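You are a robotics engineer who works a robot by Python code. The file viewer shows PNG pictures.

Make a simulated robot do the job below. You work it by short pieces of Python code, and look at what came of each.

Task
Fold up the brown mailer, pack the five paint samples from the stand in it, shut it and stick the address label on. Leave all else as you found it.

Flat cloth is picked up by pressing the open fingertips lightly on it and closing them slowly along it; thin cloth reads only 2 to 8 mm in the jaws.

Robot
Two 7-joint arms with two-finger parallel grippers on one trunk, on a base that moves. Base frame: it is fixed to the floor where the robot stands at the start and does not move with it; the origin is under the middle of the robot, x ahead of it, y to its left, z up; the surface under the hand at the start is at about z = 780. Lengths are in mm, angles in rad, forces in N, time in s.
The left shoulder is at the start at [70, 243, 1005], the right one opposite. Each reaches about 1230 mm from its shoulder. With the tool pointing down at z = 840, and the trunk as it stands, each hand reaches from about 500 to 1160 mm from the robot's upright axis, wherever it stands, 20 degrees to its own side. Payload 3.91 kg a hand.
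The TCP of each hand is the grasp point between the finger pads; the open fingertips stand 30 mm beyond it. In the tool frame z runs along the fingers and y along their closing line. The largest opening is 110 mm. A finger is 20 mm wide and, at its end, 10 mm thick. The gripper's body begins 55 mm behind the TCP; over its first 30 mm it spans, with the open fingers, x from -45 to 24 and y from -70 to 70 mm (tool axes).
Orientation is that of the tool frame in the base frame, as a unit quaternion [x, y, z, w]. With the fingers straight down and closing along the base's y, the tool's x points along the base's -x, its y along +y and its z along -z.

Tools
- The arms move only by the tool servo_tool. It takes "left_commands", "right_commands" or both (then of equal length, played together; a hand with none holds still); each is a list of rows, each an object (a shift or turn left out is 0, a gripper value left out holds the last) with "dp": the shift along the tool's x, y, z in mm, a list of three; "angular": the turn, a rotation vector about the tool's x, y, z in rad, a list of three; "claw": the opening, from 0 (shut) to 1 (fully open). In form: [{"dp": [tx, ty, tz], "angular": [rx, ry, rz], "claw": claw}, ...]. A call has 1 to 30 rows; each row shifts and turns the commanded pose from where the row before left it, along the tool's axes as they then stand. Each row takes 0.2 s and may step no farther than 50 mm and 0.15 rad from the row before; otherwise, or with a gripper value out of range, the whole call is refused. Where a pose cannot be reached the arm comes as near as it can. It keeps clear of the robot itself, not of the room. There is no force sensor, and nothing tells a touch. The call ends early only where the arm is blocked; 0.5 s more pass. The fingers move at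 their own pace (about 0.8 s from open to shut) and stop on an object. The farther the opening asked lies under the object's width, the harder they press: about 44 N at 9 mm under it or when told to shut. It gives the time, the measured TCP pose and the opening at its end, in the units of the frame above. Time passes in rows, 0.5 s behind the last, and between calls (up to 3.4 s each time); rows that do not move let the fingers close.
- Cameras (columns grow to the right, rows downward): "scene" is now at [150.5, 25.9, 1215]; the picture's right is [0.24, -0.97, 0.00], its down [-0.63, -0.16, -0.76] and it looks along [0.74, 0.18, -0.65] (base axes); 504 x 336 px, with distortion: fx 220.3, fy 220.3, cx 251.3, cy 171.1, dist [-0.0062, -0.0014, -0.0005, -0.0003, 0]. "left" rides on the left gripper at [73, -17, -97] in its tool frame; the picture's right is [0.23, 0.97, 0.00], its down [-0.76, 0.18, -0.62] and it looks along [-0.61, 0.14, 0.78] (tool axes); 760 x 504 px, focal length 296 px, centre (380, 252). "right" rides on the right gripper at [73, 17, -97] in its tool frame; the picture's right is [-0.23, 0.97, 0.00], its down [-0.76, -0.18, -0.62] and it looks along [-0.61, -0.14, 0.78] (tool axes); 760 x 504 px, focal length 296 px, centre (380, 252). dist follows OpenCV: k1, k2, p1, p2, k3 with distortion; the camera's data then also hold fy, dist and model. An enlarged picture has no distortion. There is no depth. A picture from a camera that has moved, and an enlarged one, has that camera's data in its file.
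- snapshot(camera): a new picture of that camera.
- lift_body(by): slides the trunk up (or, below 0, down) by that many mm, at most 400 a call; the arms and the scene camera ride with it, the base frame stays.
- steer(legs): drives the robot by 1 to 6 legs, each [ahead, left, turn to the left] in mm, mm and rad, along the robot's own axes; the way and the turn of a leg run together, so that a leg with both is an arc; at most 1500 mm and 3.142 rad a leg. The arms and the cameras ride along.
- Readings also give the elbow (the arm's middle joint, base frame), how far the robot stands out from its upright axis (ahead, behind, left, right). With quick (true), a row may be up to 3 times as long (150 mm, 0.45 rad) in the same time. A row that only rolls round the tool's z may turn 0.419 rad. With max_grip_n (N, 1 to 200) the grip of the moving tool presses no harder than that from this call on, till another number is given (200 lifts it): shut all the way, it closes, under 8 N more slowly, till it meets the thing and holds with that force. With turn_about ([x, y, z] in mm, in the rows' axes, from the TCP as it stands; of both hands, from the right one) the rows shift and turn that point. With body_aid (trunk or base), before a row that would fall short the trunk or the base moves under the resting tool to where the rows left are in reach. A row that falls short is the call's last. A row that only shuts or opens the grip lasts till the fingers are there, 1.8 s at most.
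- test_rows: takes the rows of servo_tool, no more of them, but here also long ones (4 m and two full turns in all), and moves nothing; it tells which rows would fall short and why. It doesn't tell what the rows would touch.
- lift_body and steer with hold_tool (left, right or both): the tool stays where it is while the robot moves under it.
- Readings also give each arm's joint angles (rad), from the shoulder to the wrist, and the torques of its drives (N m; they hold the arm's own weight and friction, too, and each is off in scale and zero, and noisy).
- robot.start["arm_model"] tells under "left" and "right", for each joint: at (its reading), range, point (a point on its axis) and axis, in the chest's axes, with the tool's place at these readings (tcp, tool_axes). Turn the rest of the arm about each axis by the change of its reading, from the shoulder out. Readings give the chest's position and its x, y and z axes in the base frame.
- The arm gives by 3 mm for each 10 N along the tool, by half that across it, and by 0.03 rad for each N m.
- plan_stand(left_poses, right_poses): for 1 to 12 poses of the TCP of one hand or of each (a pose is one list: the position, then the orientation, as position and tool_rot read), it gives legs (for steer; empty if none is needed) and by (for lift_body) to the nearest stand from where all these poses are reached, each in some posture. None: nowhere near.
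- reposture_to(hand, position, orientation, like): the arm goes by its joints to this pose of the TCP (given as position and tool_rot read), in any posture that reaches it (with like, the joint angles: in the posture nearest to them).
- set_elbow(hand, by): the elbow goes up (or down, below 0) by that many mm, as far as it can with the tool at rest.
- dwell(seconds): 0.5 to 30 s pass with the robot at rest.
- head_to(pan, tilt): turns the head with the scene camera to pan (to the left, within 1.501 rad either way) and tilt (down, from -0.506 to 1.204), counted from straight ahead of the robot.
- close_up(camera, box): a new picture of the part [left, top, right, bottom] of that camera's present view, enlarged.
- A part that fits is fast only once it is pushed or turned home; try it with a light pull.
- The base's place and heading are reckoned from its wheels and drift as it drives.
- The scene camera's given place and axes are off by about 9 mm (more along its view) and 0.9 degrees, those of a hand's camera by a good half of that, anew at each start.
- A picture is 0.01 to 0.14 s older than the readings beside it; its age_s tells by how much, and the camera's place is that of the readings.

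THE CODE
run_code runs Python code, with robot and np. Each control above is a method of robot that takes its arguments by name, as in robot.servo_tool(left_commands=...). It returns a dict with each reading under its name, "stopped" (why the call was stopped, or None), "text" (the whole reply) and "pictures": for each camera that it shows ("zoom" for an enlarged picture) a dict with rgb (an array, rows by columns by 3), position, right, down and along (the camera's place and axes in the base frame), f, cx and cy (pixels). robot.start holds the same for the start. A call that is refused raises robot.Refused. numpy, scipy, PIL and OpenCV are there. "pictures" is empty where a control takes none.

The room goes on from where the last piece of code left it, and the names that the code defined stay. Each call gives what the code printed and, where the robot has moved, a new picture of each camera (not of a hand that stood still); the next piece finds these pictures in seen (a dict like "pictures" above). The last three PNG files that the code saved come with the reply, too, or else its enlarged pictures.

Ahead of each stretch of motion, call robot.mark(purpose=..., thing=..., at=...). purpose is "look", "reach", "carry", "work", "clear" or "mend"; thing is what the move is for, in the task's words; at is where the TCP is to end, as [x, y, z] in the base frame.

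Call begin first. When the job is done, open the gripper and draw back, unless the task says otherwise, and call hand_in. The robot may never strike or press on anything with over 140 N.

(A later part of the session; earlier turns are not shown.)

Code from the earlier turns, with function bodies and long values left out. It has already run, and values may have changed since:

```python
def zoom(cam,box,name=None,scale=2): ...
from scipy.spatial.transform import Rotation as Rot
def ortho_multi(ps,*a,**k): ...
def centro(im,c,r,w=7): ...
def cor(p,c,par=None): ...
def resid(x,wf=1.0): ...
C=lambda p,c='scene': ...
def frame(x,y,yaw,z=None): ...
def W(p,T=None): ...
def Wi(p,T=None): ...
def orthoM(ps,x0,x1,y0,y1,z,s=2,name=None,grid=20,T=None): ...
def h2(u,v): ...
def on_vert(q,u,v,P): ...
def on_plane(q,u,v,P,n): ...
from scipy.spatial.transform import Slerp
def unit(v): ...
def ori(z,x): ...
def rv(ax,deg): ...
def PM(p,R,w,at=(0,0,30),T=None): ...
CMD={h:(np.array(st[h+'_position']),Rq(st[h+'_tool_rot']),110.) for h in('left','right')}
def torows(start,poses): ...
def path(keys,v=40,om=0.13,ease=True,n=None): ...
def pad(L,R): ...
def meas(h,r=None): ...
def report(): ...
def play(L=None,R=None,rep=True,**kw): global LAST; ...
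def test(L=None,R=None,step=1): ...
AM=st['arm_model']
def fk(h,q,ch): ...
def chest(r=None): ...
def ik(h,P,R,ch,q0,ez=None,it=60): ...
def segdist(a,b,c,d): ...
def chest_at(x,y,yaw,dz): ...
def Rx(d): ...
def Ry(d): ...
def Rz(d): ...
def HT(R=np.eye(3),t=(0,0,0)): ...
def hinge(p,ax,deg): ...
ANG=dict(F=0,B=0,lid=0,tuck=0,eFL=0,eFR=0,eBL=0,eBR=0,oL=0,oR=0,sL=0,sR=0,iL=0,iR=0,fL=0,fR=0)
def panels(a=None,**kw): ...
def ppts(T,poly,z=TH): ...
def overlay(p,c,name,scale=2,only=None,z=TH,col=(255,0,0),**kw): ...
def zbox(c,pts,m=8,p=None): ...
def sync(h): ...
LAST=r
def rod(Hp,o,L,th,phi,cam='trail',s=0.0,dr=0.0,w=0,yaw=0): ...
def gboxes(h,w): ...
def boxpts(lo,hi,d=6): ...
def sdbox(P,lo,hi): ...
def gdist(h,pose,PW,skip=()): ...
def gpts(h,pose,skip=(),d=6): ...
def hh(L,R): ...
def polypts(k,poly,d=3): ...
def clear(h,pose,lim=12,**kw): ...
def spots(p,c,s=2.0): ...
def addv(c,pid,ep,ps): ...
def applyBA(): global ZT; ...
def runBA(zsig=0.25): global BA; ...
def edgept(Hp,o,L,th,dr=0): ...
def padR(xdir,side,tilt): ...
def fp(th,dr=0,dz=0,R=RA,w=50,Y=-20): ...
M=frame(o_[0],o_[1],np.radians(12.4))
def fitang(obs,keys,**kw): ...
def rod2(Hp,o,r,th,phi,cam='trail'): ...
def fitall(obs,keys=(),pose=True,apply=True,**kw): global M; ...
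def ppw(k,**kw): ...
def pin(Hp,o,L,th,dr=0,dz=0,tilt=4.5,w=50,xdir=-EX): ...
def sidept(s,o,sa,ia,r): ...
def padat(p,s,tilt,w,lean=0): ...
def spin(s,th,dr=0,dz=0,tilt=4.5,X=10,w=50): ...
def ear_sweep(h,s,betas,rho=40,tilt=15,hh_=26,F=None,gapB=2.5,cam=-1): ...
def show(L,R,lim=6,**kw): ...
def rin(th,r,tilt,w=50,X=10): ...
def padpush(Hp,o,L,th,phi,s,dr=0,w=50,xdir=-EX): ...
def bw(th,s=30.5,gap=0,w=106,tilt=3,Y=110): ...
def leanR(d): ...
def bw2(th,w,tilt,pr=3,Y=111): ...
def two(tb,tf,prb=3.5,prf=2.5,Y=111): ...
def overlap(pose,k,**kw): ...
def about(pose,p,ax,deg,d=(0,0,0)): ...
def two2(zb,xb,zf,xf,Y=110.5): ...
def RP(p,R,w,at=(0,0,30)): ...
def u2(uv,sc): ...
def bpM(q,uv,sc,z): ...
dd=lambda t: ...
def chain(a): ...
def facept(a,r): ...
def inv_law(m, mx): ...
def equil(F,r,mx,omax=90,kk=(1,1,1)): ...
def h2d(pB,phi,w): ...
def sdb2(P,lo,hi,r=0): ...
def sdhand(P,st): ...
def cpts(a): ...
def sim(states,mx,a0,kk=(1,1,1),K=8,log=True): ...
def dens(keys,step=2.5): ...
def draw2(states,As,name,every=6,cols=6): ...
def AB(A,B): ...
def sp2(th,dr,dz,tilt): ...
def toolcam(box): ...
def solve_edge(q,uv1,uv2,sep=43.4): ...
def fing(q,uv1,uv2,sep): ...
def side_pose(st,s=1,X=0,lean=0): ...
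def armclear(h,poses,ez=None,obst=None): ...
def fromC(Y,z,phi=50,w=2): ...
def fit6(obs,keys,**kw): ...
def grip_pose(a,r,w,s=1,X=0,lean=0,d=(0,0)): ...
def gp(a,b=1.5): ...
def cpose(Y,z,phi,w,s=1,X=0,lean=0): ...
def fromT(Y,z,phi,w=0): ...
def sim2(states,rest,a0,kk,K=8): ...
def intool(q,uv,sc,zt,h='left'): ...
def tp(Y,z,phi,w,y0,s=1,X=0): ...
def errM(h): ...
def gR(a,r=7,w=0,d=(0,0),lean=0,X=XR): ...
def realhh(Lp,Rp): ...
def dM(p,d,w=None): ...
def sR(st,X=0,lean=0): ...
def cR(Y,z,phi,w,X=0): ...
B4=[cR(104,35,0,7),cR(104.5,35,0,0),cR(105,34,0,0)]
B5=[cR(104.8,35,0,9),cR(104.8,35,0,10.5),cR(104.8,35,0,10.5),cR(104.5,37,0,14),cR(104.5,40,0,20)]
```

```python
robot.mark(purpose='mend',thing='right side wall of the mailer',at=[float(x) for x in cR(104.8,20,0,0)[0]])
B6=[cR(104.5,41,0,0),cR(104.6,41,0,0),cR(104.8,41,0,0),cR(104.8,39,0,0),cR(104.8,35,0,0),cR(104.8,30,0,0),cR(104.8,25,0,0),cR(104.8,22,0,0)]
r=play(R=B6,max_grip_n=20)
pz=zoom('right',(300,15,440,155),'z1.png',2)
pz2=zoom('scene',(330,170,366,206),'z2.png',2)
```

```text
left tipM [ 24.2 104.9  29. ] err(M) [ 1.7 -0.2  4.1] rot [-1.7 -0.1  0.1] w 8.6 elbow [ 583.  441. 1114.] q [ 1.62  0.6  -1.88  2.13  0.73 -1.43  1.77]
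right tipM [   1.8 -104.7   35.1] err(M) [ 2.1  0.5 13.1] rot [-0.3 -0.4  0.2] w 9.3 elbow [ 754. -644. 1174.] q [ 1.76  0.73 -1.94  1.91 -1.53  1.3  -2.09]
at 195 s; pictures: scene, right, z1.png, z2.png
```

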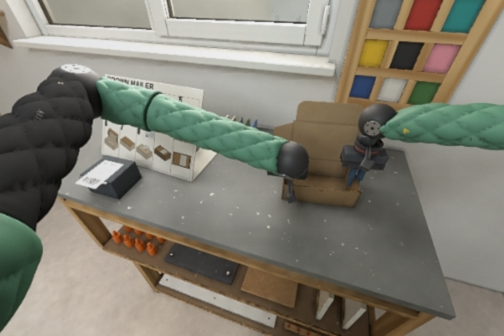

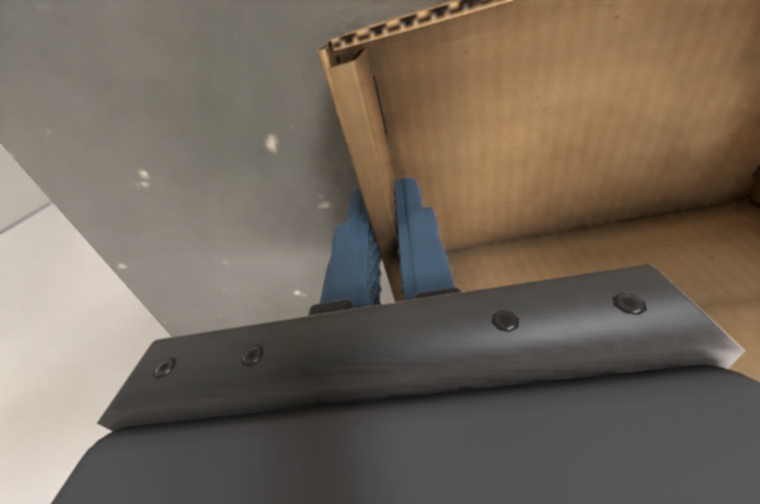

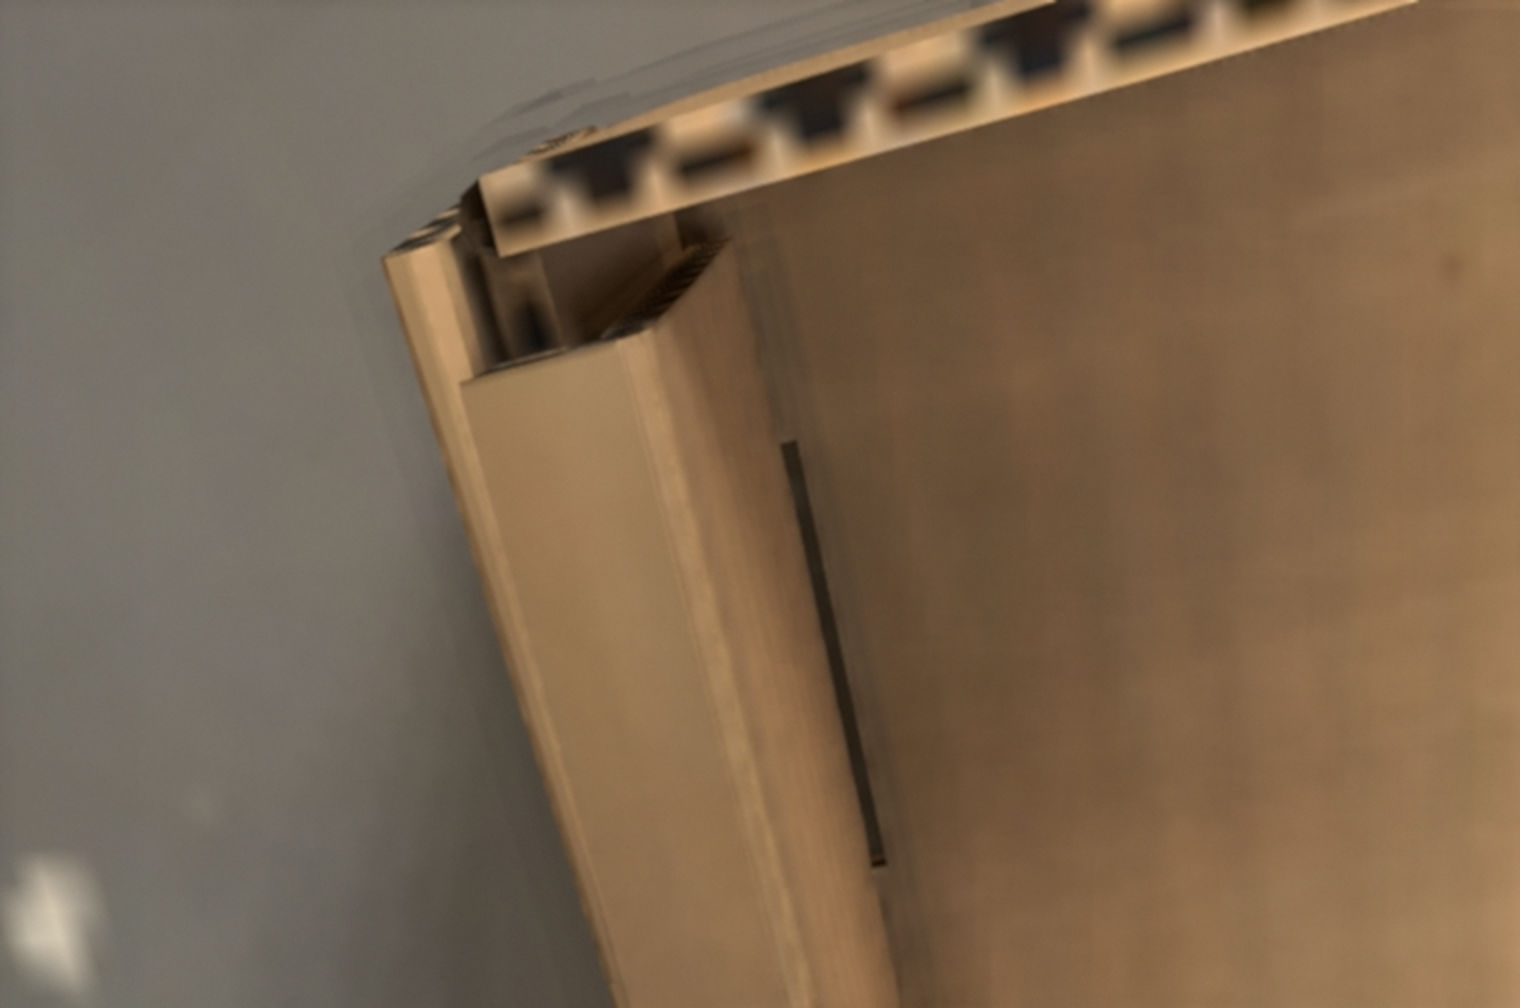

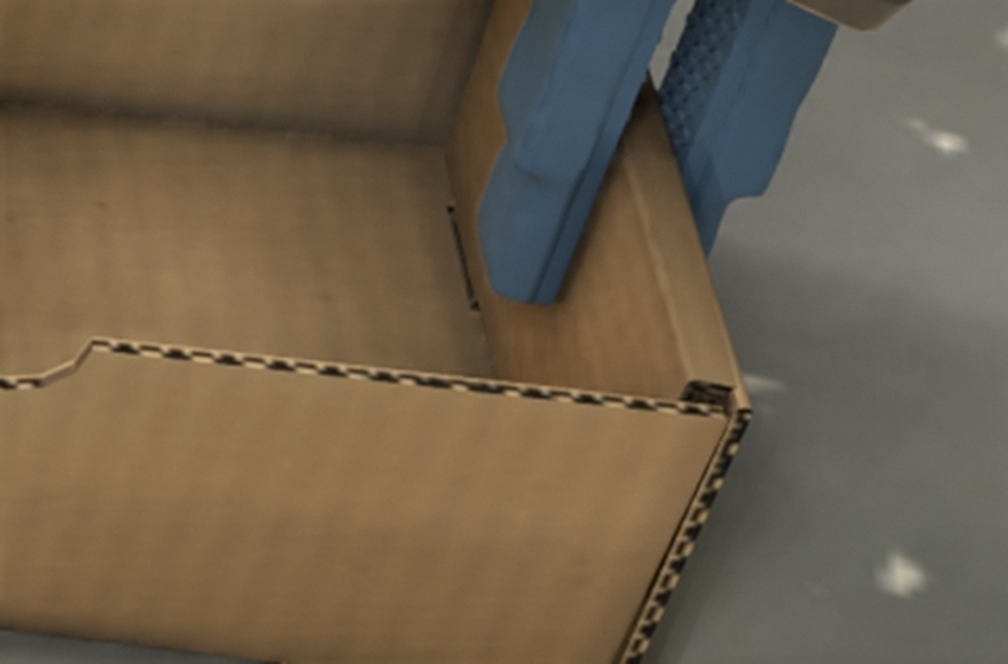

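```python
r=play(R=[cR(104.8,22,0,0),cR(104.8,22,0,0),cR(104.8,21,0,0)],max_grip_n=9)
r=play(R=[cR(104.8,20,0,0),cR(104.8,19,0,0),cR(104.8,18,0,0)],max_grip_n=3)
pz=zoom('right',(290,0,440,150),'z1.png',2)
pz2=zoom('scene',(330,170,366,206),'z2.png',2)
```

```text
left tipM [ 24.4 105.1  28.9] err(M) [ 2.  -0.1  4.1] rot [-1.7 -0.   0.1] w 8.6 elbow [ 581.  442. 1115.] q [ 1.62  0.6  -1.88  2.13  0.74 -1.43  1.76]
right tipM [   2.6 -104.9   28. ] err(M) [3.1 0.4 7. ] rot [-0.5 -0.   0.2] w 9.4 elbow [ 758. -643. 1172.] q [ 1.76  0.73 -1.95  1.91 -1.53  1.3  -2.09]
left tipM [ 24.5 105.2  28.9] err(M) [2.  0.1 4.1] rot [-1.7 -0.   0.1] w 8.6 elbow [ 581.  442. 1115.] q [ 1.62  0.6  -1.88  2.13  0.74 -1.43  1.76]
right tipM [   1.2 -106.1   21.1] err(M) [ 1.8 -1.1  3.1] rot [0.  0.1 0.3] w 9.6 elbow [ 758. -642. 1166.] q [ 1.75  0.73 -1.95  1.91 -1.53  1.28 -2.09]
at 197 s; pictures: scene, right, z1.png, z2.png
```

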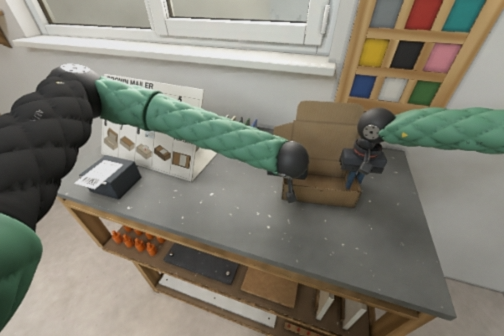

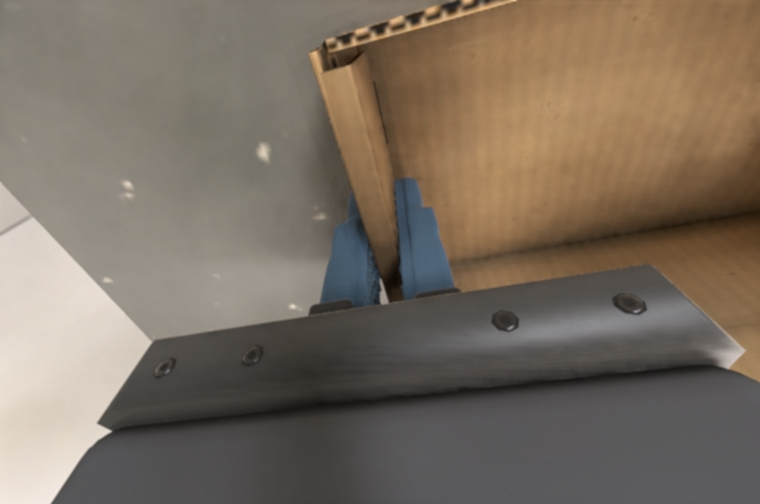

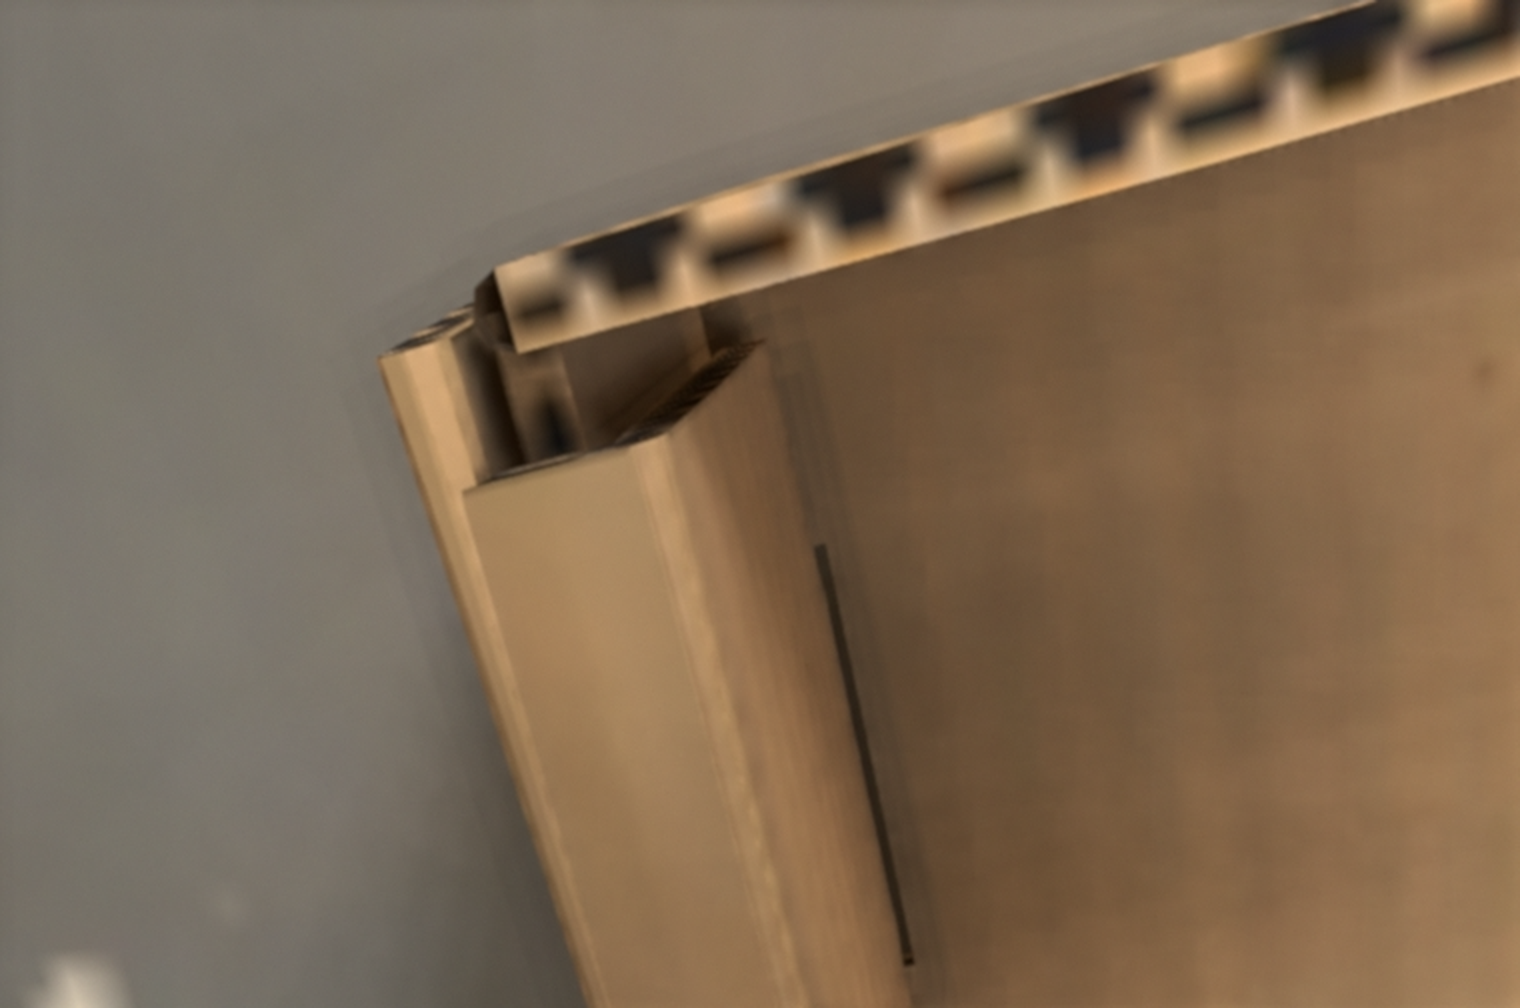

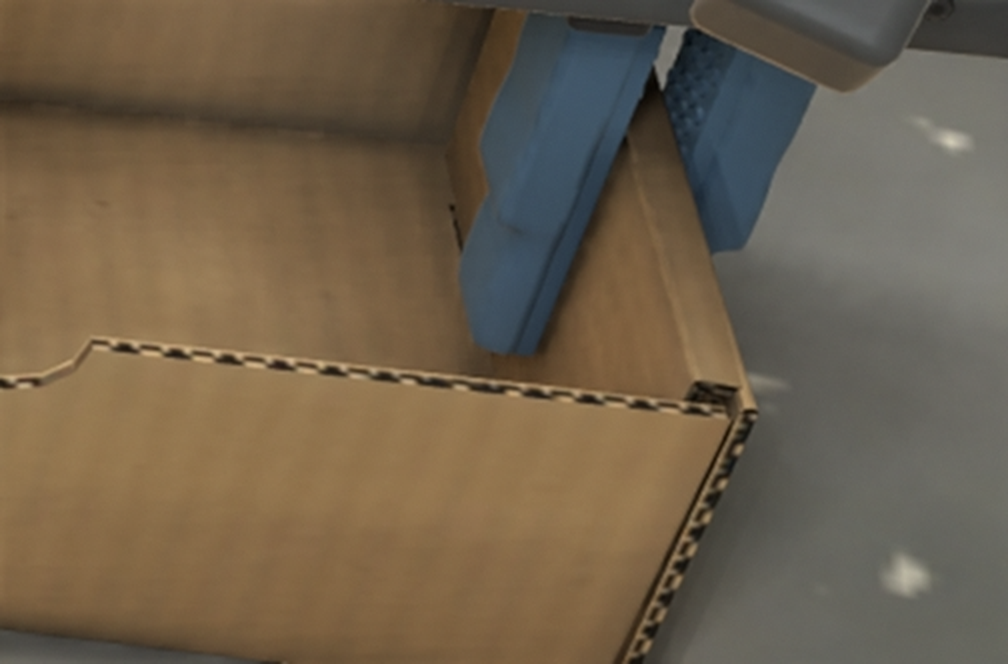

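```python
robot.mark(purpose='clear',thing='right side wall of the mailer',at=[float(x) for x in cR(104,16,0,18)[0]])
r=play(R=[cR(104.3,17,0,13),cR(104,16,0,15),cR(104,16,0,18)])
pz=zoom('right',(290,0,440,150),'z1.png',2)
pz2=zoom('scene',(330,170,366,206),'z2.png',2)
```

```text
left tipM [ 24.4 105.   28.9] err(M) [ 1.9 -0.   4. ] rot [-1.8 -0.2  0.1] w 8.6 elbow [ 581.  442. 1115.] q [ 1.62  0.6  -1.88  2.14  0.74 -1.43  1.77]
right tipM [   1.2 -103.8   15.4] err(M) [ 1.7  0.5 -0.6] rot [ 0.   0.1 -0.1] w 17.9 elbow [ 758. -641. 1164.] q [ 1.74  0.73 -1.95  1.91 -1.54  1.28 -2.08]
at 198 s; pictures: scene, right, z1.png, z2.png
```

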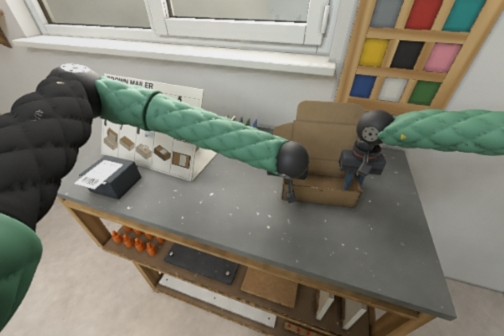

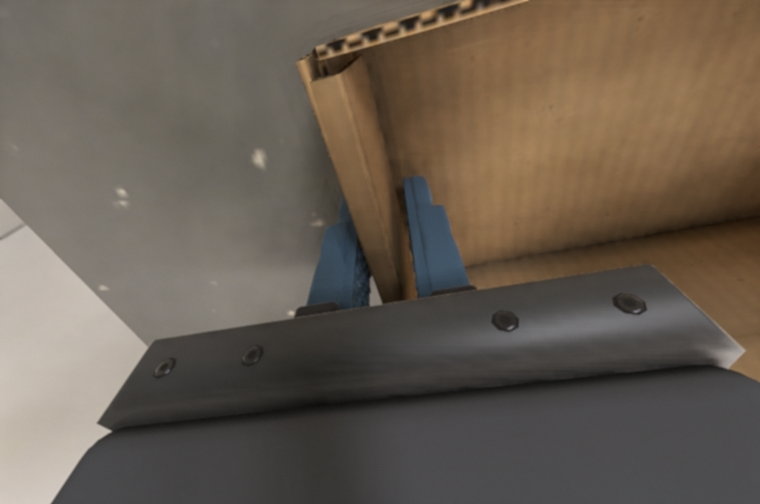

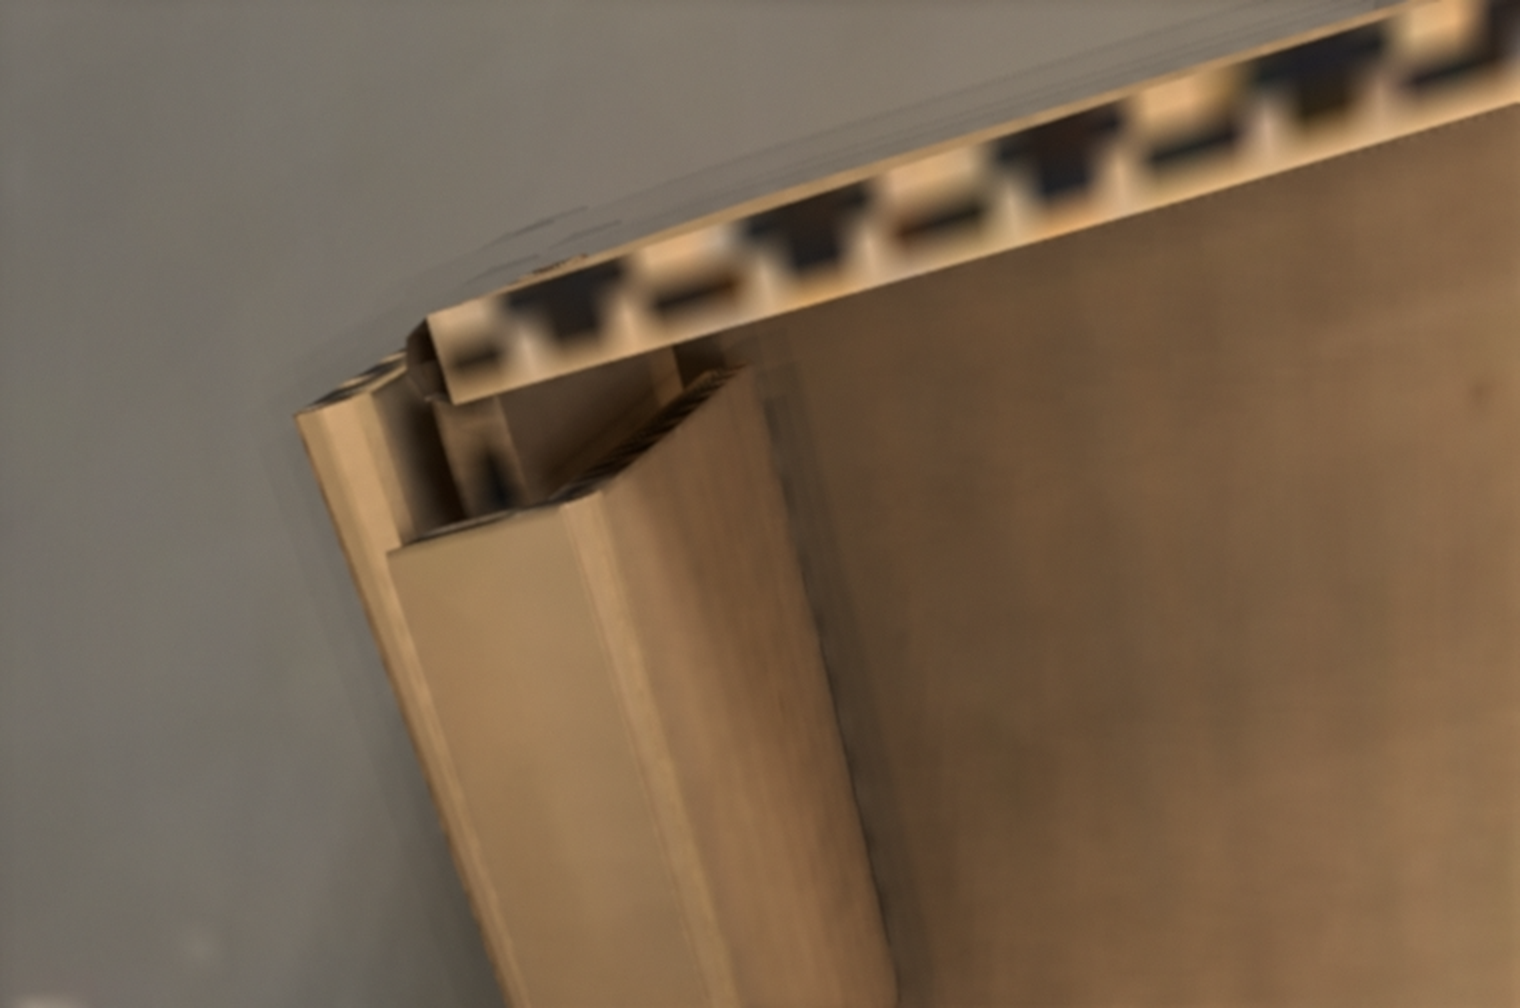

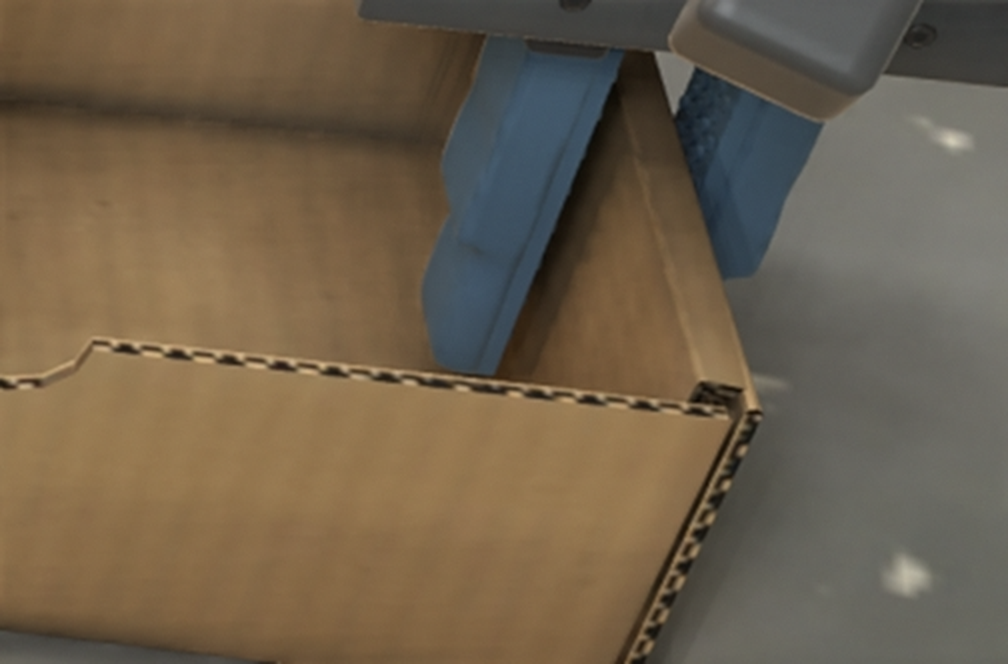

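```python
ANG.update(oR=89,sR=88,iR=92)
pz=zoom('scene',(262,92,392,222),'z1.png',2)
overlay(pz,'scene','o2.png',scale=3)
```

```text
at 198 s; pictures: z1.png, o2.png
```

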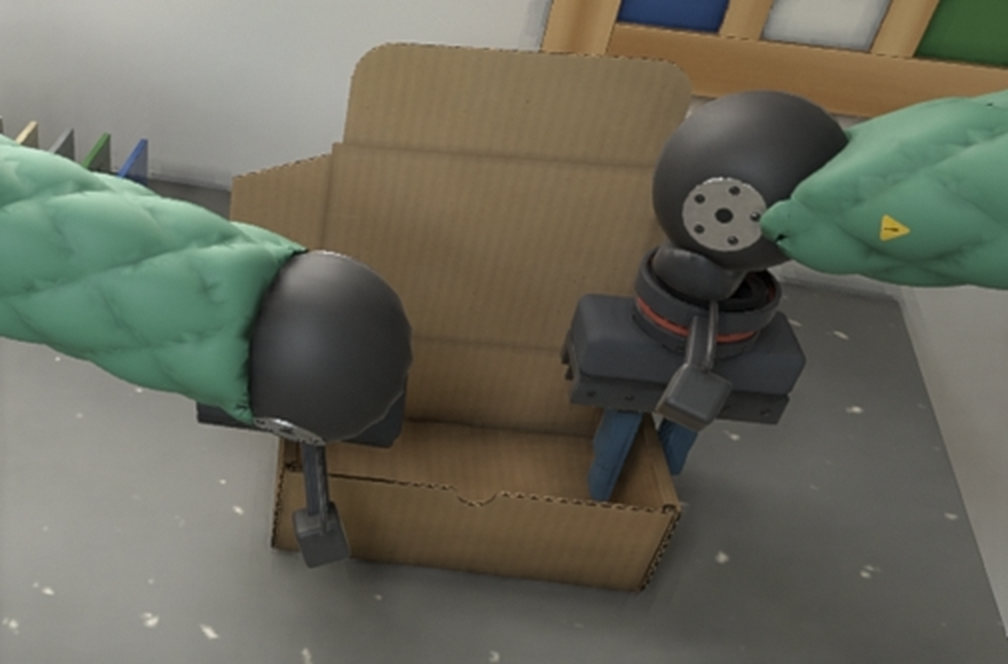

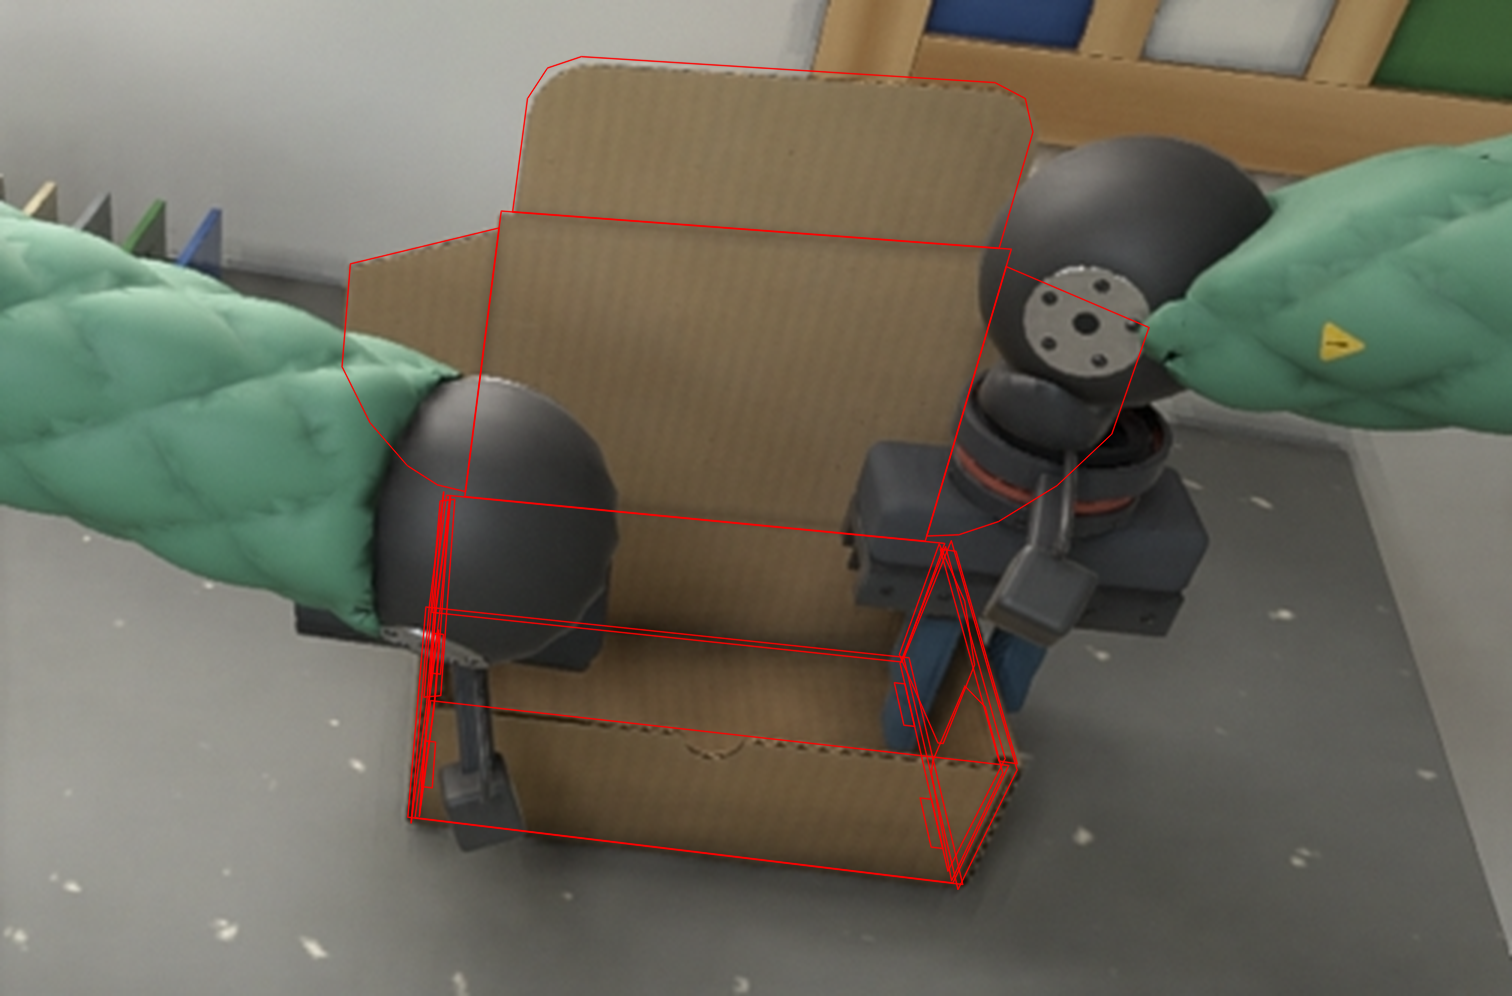

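```python
def gon(k,xy,dxy,sgn,w,off=(0,0,0),**ang):
    "grasp a panel: tips' centre at flat xy, fingers along dxy in the panel's plane"
    T=panels(**ang)[k][0]; zt=T[:3,:3]@unit([dxy[0],dxy[1],0]); yt=sgn*T[:3,2]; R_=np.stack([np.cross(yt,zt),yt,zt],1)
    p=T[:3,:3]@np.array([xy[0],xy[1],1.4])+T[:3,3]
    return PM(p-np.array(off,float),R_,w)
def iks(h,poses,q0=None,ez=None):
    q=np.array(LAST[h+'_joint angles'] if q0 is None else q0); ch=chest()
    for p in poses:
        q,e,pts=ik(h,p[0],p[1],ch,q,ez=ez); print(Wi(p[0]+30*p[1][:,2]).round(0),'e',round(e,1),np.round(q,2),'elb',pts[3].round())
    return q
print(np.round(AM['right']['range'],2)); print(np.round(AM['left']['range'],2))
for sgn in (1,-1):
    al=np.radians(25)
    ks=[gon('tuck',(263+26,-58),(-np.cos(al),np.sin(al)),sgn,0,tuck=t) for t in (0,30,60,90,100)]
    print('sgn',sgn,'cam dir',(M[:3,:3].T@ks[0][1][:,0]).round(2))
    up=cR(104,100,0,18)
    pp=path([CMD['right'],up,ks[0]],v=40)
    q=np.array(LAST['right_joint angles']); ch=chest()
    for p in pp: q,e,pts=ik('right',p[0],p[1],ch,q)
    iks('right',ks,q)
    for t,p in zip((0,30,60,90,100),ks): print(t,clear('right',p,tuck=t),realhh(CMD['left'],p))
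```

```text
[[-1.15  2.97]
 [-0.4   2.57]
 [-2.57  2.57]
 [ 0.03  2.51]
 [-2.86  2.86]
 [-2.01  2.01]
 [-3.    3.  ]]
[[-1.15  2.97]
 [-0.4   2.57]
 [-2.57  2.57]
 [ 0.03  2.51]
 [-2.86  2.86]
 [-2.01  2.01]
 [-3.    3.  ]]
sgn 1 cam dir [-0.07 -0.91 -0.42]
[ 94. -58. 222.] e 0.0 [ 1.69  0.67 -1.56  1.55 -1.07  1.44 -3.89] elb [ 777. -614. 1154.]
[ 80. -58. 220.] e 0.0 [ 1.71  0.82 -1.59  1.87 -1.48  1.07 -3.82] elb [ 739. -686. 1155.]
[ 69. -58. 213.] e 0.0 [ 1.64  0.93 -1.62  2.11 -2.18  0.79 -3.55] elb [ 708. -734. 1125.]
[ 64. -58. 200.] e 0.0 [ 1.33  0.97 -1.48  2.2  -3.11  0.71 -3.23] elb [ 685. -753. 1024.]
[ 64. -58. 196.] e 0.0 [ 1.19  0.96 -1.41  2.19 -3.42  0.69 -3.14] elb [ 675. -752.  981.]
0 {'tuck': (-1.4, 'f+')} 179.1
30 {'tuck': (-1.4, 'f+')} 165.7
60 {'tuck': (-1.4, 'f+')} 141.3
90 {'tuck': (-1.4, 'f+')} 117.7
100 {'tuck': (-1.4, 'f+')} 113.6
sgn -1 cam dir [0.07 0.91 0.42]
[ 94. -58. 222.] e 0.0 [ 1.89  0.65 -1.86  1.55 -0.89  1.3  -0.84] elb [ 765. -607. 1232.]
[ 80. -58. 220.] e 0.0 [ 1.97  0.79 -1.93  1.87 -1.33  0.87 -0.72] elb [ 724. -676. 1249.]
[ 69. -58. 213.] e 0.0 [ 1.95  0.88 -2.    2.11 -2.23  0.61 -0.21] elb [ 701. -720. 1226.]
[ 64. -58. 200.] e 0.0 [ 1.57  0.97 -1.76  2.2  -3.21  0.71  0.13] elb [ 696. -749. 1093.]
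[ 64. -58. 196.] e 0.0 [ 1.43  0.97 -1.69  2.19 -3.52  0.73  0.22] elb [ 692. -750. 1050.]
0 {'tuck': (-1.4, 'f+')} 179.1
30 {'tuck': (-1.4, 'f+')} 165.7
60 {'tuck': (-1.4, 'f+')} 127.7
90 {'tuck': (-1.4, 'f+')} 72.8
100 {'tuck': (-1.4, 'f+')} 66.9
at 198 s; pictures: none, as the robot has not moved
```

```python
def follow(h,poses,q0=None,ez=None):
    q=np.array(LAST[h+'_joint angles'] if q0 is None else q0); ch=chest(); out=[]
    for p in poses:
        q,e,pts=ik(h,p[0],p[1],ch,q,ez=ez); out.append(np.r_[q,e,pts[3][2]])
    return np.array(out)
up=cR(104,100,0,18)
for ald in (-15,0,15,30):
    al=np.radians(ald)
    ks=[gon('tuck',(263+26,-58),(-np.cos(al),np.sin(al)),-1,0,tuck=t) for t in range(0,101,10)]
    for ez in (1100,1200,1300,1380):
        pp=path([CMD['right'],up,ks[0]],v=40)
        o=follow('right',pp+ks,ez=ez)[-11:]
        print(ald,ez,'j5',o[6:,4].round(2),'j6',o[6:,5].round(2),'j3',o[-1,2].round(2),'j1',o[-1,0].round(2))
print('flap')
for ald in (15,25):
    al=np.radians(ald)
    ks=[gon('fR',(133.5+92,-97.5-40),(-np.cos(al),np.sin(al)),-1,0,fR=f,lid=l) for f,l in [(0,-7),(30,-7),(60,-7),(90,-7),(90,5),(90,15),(90,25),(90,35),(90,45),(90,55)]]
    for ez in (1100,1200,1300):
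        pp=path([CMD['right'],up,ks[0]],v=40)
        o=follow('right',pp+ks,ez=ez)[-10:]
        print(ald,ez,'j5',o[:,4].round(2),'j6',o[5:,5].round(2),'j7',o[[0,3,-1],6].round(2))
```

```text
-15 1100 j5 [-2.47 -2.66 -2.87 -3.07 -3.28] j6 [1.69 1.66 1.66 1.68 1.72] j3 -1.88 j1 1.59
-15 1200 j5 [-2.35 -2.56 -2.76 -2.96 -3.14] j6 [1.55 1.56 1.59 1.65 1.73] j3 -2.14 j1 1.82
-15 1300 j5 [-2.26 -2.47 -2.67 -2.85 -3.  ] j6 [1.39 1.43 1.5  1.59 1.71] j3 -2.38 j1 2.03
-15 1380 j5 [-2.2  -2.41 -2.6  -2.76 -2.86] j6 [1.23 1.3  1.39 1.52 1.66] j3 -2.57 j1 2.18
0 1100 j5 [-2.4  -2.63 -2.88 -3.13 -3.37] j6 [1.38 1.34 1.32 1.34 1.39] j3 -1.89 j1 1.6
0 1200 j5 [-2.34 -2.59 -2.85 -3.09 -3.32] j6 [1.24 1.23 1.27 1.33 1.43] j3 -2.18 j1 1.85
0 1300 j5 [-2.3  -2.57 -2.83 -3.06 -3.25] j6 [1.08 1.12 1.2  1.32 1.47] j3 -2.43 j1 2.06
0 1380 j5 [-2.29 -2.58 -2.83 -3.03 -3.17] j6 [0.93 1.01 1.13 1.3  1.48] j3 -2.63 j1 2.2
15 1100 j5 [-2.29 -2.56 -2.87 -3.18 -3.48] j6 [1.05 0.99 0.96 0.97 1.02] j3 -1.89 j1 1.6
15 1200 j5 [-2.29 -2.61 -2.93 -3.24 -3.51] j6 [0.89 0.87 0.91 0.98 1.1 ] j3 -2.22 j1 1.87
15 1300 j5 [-2.32 -2.69 -3.02 -3.3  -3.51] j6 [0.73 0.77 0.87 1.01 1.19] j3 -2.5 j1 2.09
15 1380 j5 [-2.41 -2.81 -3.12 -3.34 -3.49] j6 [0.59 0.69 0.85 1.05 1.28] j3 -2.7 j1 2.23
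30 1100 j5 [-2.1  -2.42 -2.82 -3.26 -3.65] j6 [0.72 0.62 0.57 0.58 0.65] j3 -1.88 j1 1.6
30 1200 j5 [-2.14 -2.6  -3.07 -3.47 -3.77] j6 [0.54 0.5  0.53 0.63 0.77] j3 -2.25 j1 1.9
30 1300 j5 [-2.31 -2.92 -3.35 -3.64 -3.83] j6 [0.37 0.41 0.55 0.73 0.93] j3 -2.55 j1 2.12
30 1380 j5 [-2.73 -3.3  -3.57 -3.73 -3.84] j6 [0.25 0.41 0.61 0.84 1.09] j3 -2.77 j1 2.25
flap
15 1100 j5 [-1.29 -1.4  -1.54 -1.64 -1.83 -2.02 -2.24 -2.5  -2.78 -3.08] j6 [1.44 1.37 1.32 1.31 1.35] j7 [-0.77  1.03  1.79]
15 1200 j5 [-1.09 -1.23 -1.39 -1.5  -1.72 -1.94 -2.19 -2.48 -2.78 -3.06] j6 [1.25 1.2  1.19 1.24 1.33] j7 [-0.85  1.03  2.02]
15 1300 j5 [-0.84 -1.01 -1.21 -1.34 -1.6  -1.86 -2.16 -2.48 -2.79 -3.05] j6 [1.04 1.02 1.06 1.15 1.31] j7 [-0.99  0.99  2.29]
25 1100 j5 [-1.16 -1.36 -1.61 -1.79 -2.   -2.22 -2.47 -2.75 -3.04 -3.33] j6 [1.37 1.33 1.31 1.34 1.42] j7 [-0.83  1.08  1.9 ]
25 1200 j5 [-0.94 -1.18 -1.48 -1.67 -1.92 -2.16 -2.44 -2.74 -3.03 -3.28] j6 [1.2  1.19 1.23 1.32 1.46] j7 [-0.94  1.11  2.14]
25 1300 j5 [-0.66 -0.95 -1.31 -1.54 -1.84 -2.13 -2.44 -2.75 -3.02 -3.22] j6 [1.02 1.05 1.14 1.29 1.49] j7 [-1.12  1.12  2.43]
at 198 s; pictures: none, as the robot has not moved
```

```python
def gT(t=0,r=22,w=0,lid=None,d=(0,0,0),Y=-66):
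    kw=dict(tuck=t); 
    if lid is not None: kw['lid']=lid
    return dM(gon('tuck',(263+r,Y),(-1,0),-1,w,off=(1,0.5,0),**kw),d)
def slerpR(Ra,Rb,t): return Slerp([0,1],Rot.from_matrix([Ra,Rb]))(t).as_matrix()
pre=gT(r=78,w=32); g0=gT(r=22,w=28)
Ra=M[:3,:3].T@CMD['right'][1]; Rb=M[:3,:3].T@pre[1]
k1=cR(104,50,0,19); k2=cR(104,88,0,20)
k3=PM((4,-100,175),slerpR(Ra,Rb,0.3),24); k4=PM((35,-85,268),slerpR(Ra,Rb,0.72),30); k5=PM((80,-69,287),slerpR(Ra,Rb,0.98),32)
C1=path([CMD['right'],k1,k2,k3,k4,k5,pre,g0],v=42,om=0.14)
show(None,C1,lim=12)
fold=[gT(t,lid=l,d=(0,0,-dz)) for t,l,dz in [(0,-7.5,0),(30,-9,0.5),(60,-12,1),(88,-16,1.5)]]
C2=path(fold,v=30,om=0.14)
print([realhh(CMD['left'],p) for p in C2])
test(None,C1+C2)
```

```text
r [  -1. -104.   41.] w19 {'eFR': (5.2, 'f-'), 'eBR': (-0.5, 'f-'), 'oR': (2.6, 'g-'), 'sR': (3.9, 'g-'), 'iR': (6.4, 'f+')}   hh (94.7, 'body')
r [  -1. -104.   83.] w20 {}   hh (98.6, 'wr')
r [  -0. -104.  113.] w21 {}   hh (99.4, 'wr')
r [   1. -103.  139.] w22 {}   hh (89.6, 'wr')
r [   3. -101.  162.] w23 {}   hh (84.8, 'wr')
r [  5. -99. 184.] w24 {}   hh (90.8, 'wr')
r [  9. -97. 206.] w26 {}   hh (107.6, 'wr')
r [ 15. -94. 228.] w27 {}   hh (127.8, 'wr')
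r [ 22. -91. 248.] w28 {}   hh (148.2, 'wr')
r [ 31. -87. 263.] w29 {}   hh (164.9, 'wr')
r [ 40. -83. 273.] w30 {}   hh (167.1, 'wr')
r [ 53. -77. 281.] w31 {}   hh (171.0, 'wr')
r [ 70. -72. 286.] w32 {}   hh (177.8, 'wr')
r [100. -67. 276.] w32 {}   hh (187.7, 'wr')
r [ 98. -66. 240.] w29 {'tuck': (11.6, 'f-')}   hh (171.6, 'wr')
r [ 92. -66. 218.] w28 {'tuck': (11.6, 'f+')}   hh (161.1, 'wr')
[np.float64(175.6), np.float64(173.0), np.float64(166.0), np.float64(154.8), np.float64(144.1), np.float64(131.8), np.float64(120.7), np.float64(102.5), np.float64(81.0), np.float64(59.5), np.float64(50.6)]
n 27 step 1 every row is in reach
at 198 s; pictures: scene
```

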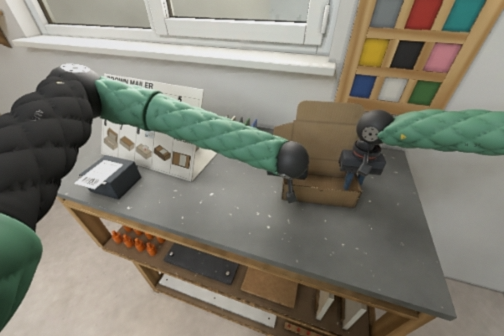

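```python
C1=path([CMD['right'],k1,k2,k3,k4,k5,pre],v=42,om=0.14)
C1=C1+path([pre,g0],v=24,n=3)
robot.mark(purpose='reach',thing='tuck flap of the mailer',at=[float(x) for x in C1[-1][0]])
r=play(R=C1,max_grip_n=200)
pz=zoom('scene',(262,72,412,222),'z1.png',2)
overlay(pz,'scene','o2.png',scale=3)
overlay(r['pictures']['right'],'right','o1.png',scale=2)
```

```text
left tipM [ 23.7 104.8  29.3] err(M) [ 1.1 -0.2  4.3] rot [-1.8 -0.4 -0.1] w 8.7 elbow [ 581.  442. 1115.] q [ 1.62  0.6  -1.88  2.14  0.73 -1.43  1.77]
right tipM [ 92.3 -64.  218.4] err(M) [0.2 2.6 0.5] rot [-0.2 -0.  -0.1] w 27.6 elbow [ 765. -542. 1290.] q [ 1.99  0.52 -1.96  1.55 -1.09  1.52 -0.74]
Traceback (most recent call last):
  File "code166", line 7, in <module>
    overlay(r['pictures']['right'],'right','o1.png',scale=2)
            ~~~~~~~~~~~~~^^^^^^^^^
KeyError: 'right'
at 203 s; pictures: scene, right, z1.png, o2.png
```

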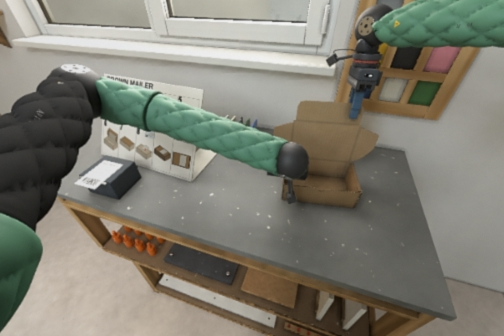

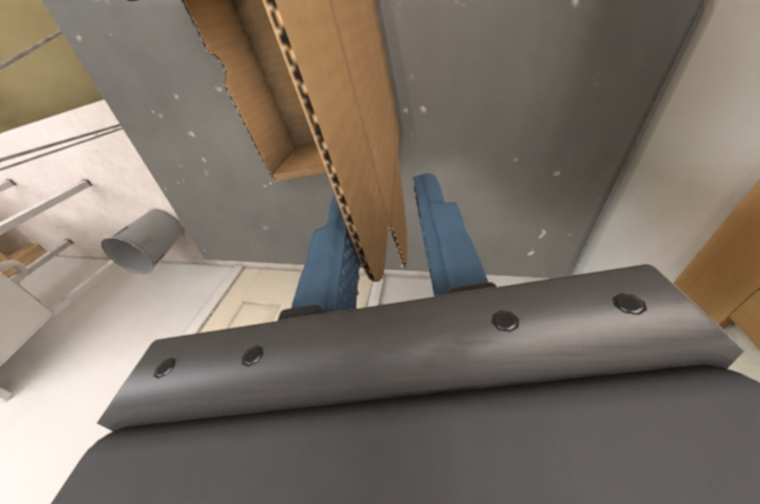

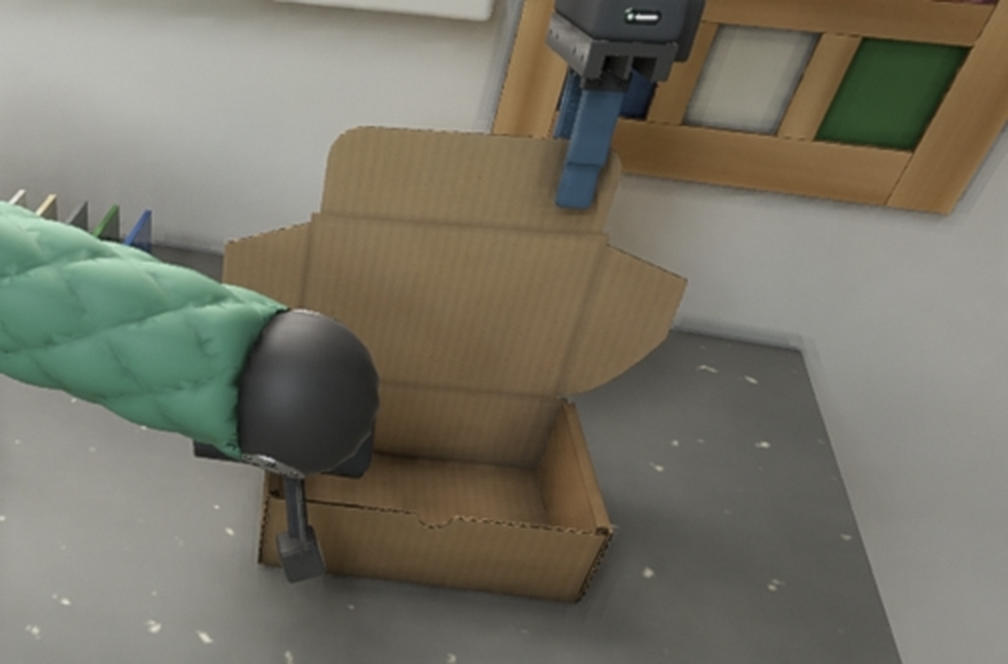

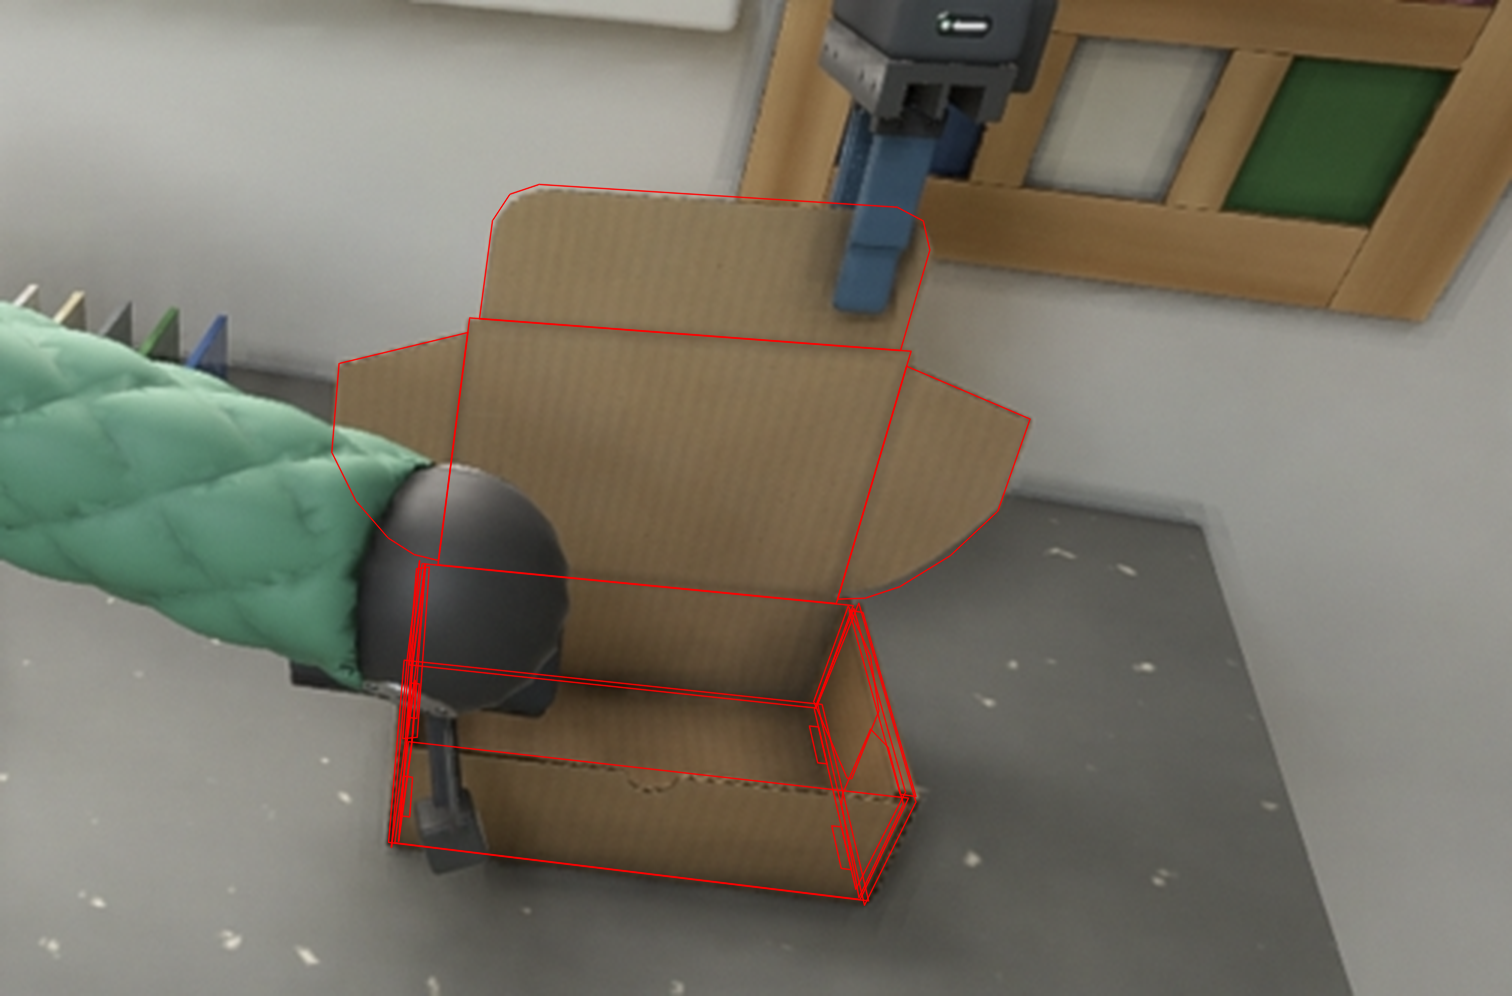

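```python
pr=seen['right']
overlay(pr,'right','o1.png',scale=2)
pz3=zoom('right',(240,0,480,300),'z1.png',2)
```

```text
at 203 s; pictures: o1.png, z1.png
```

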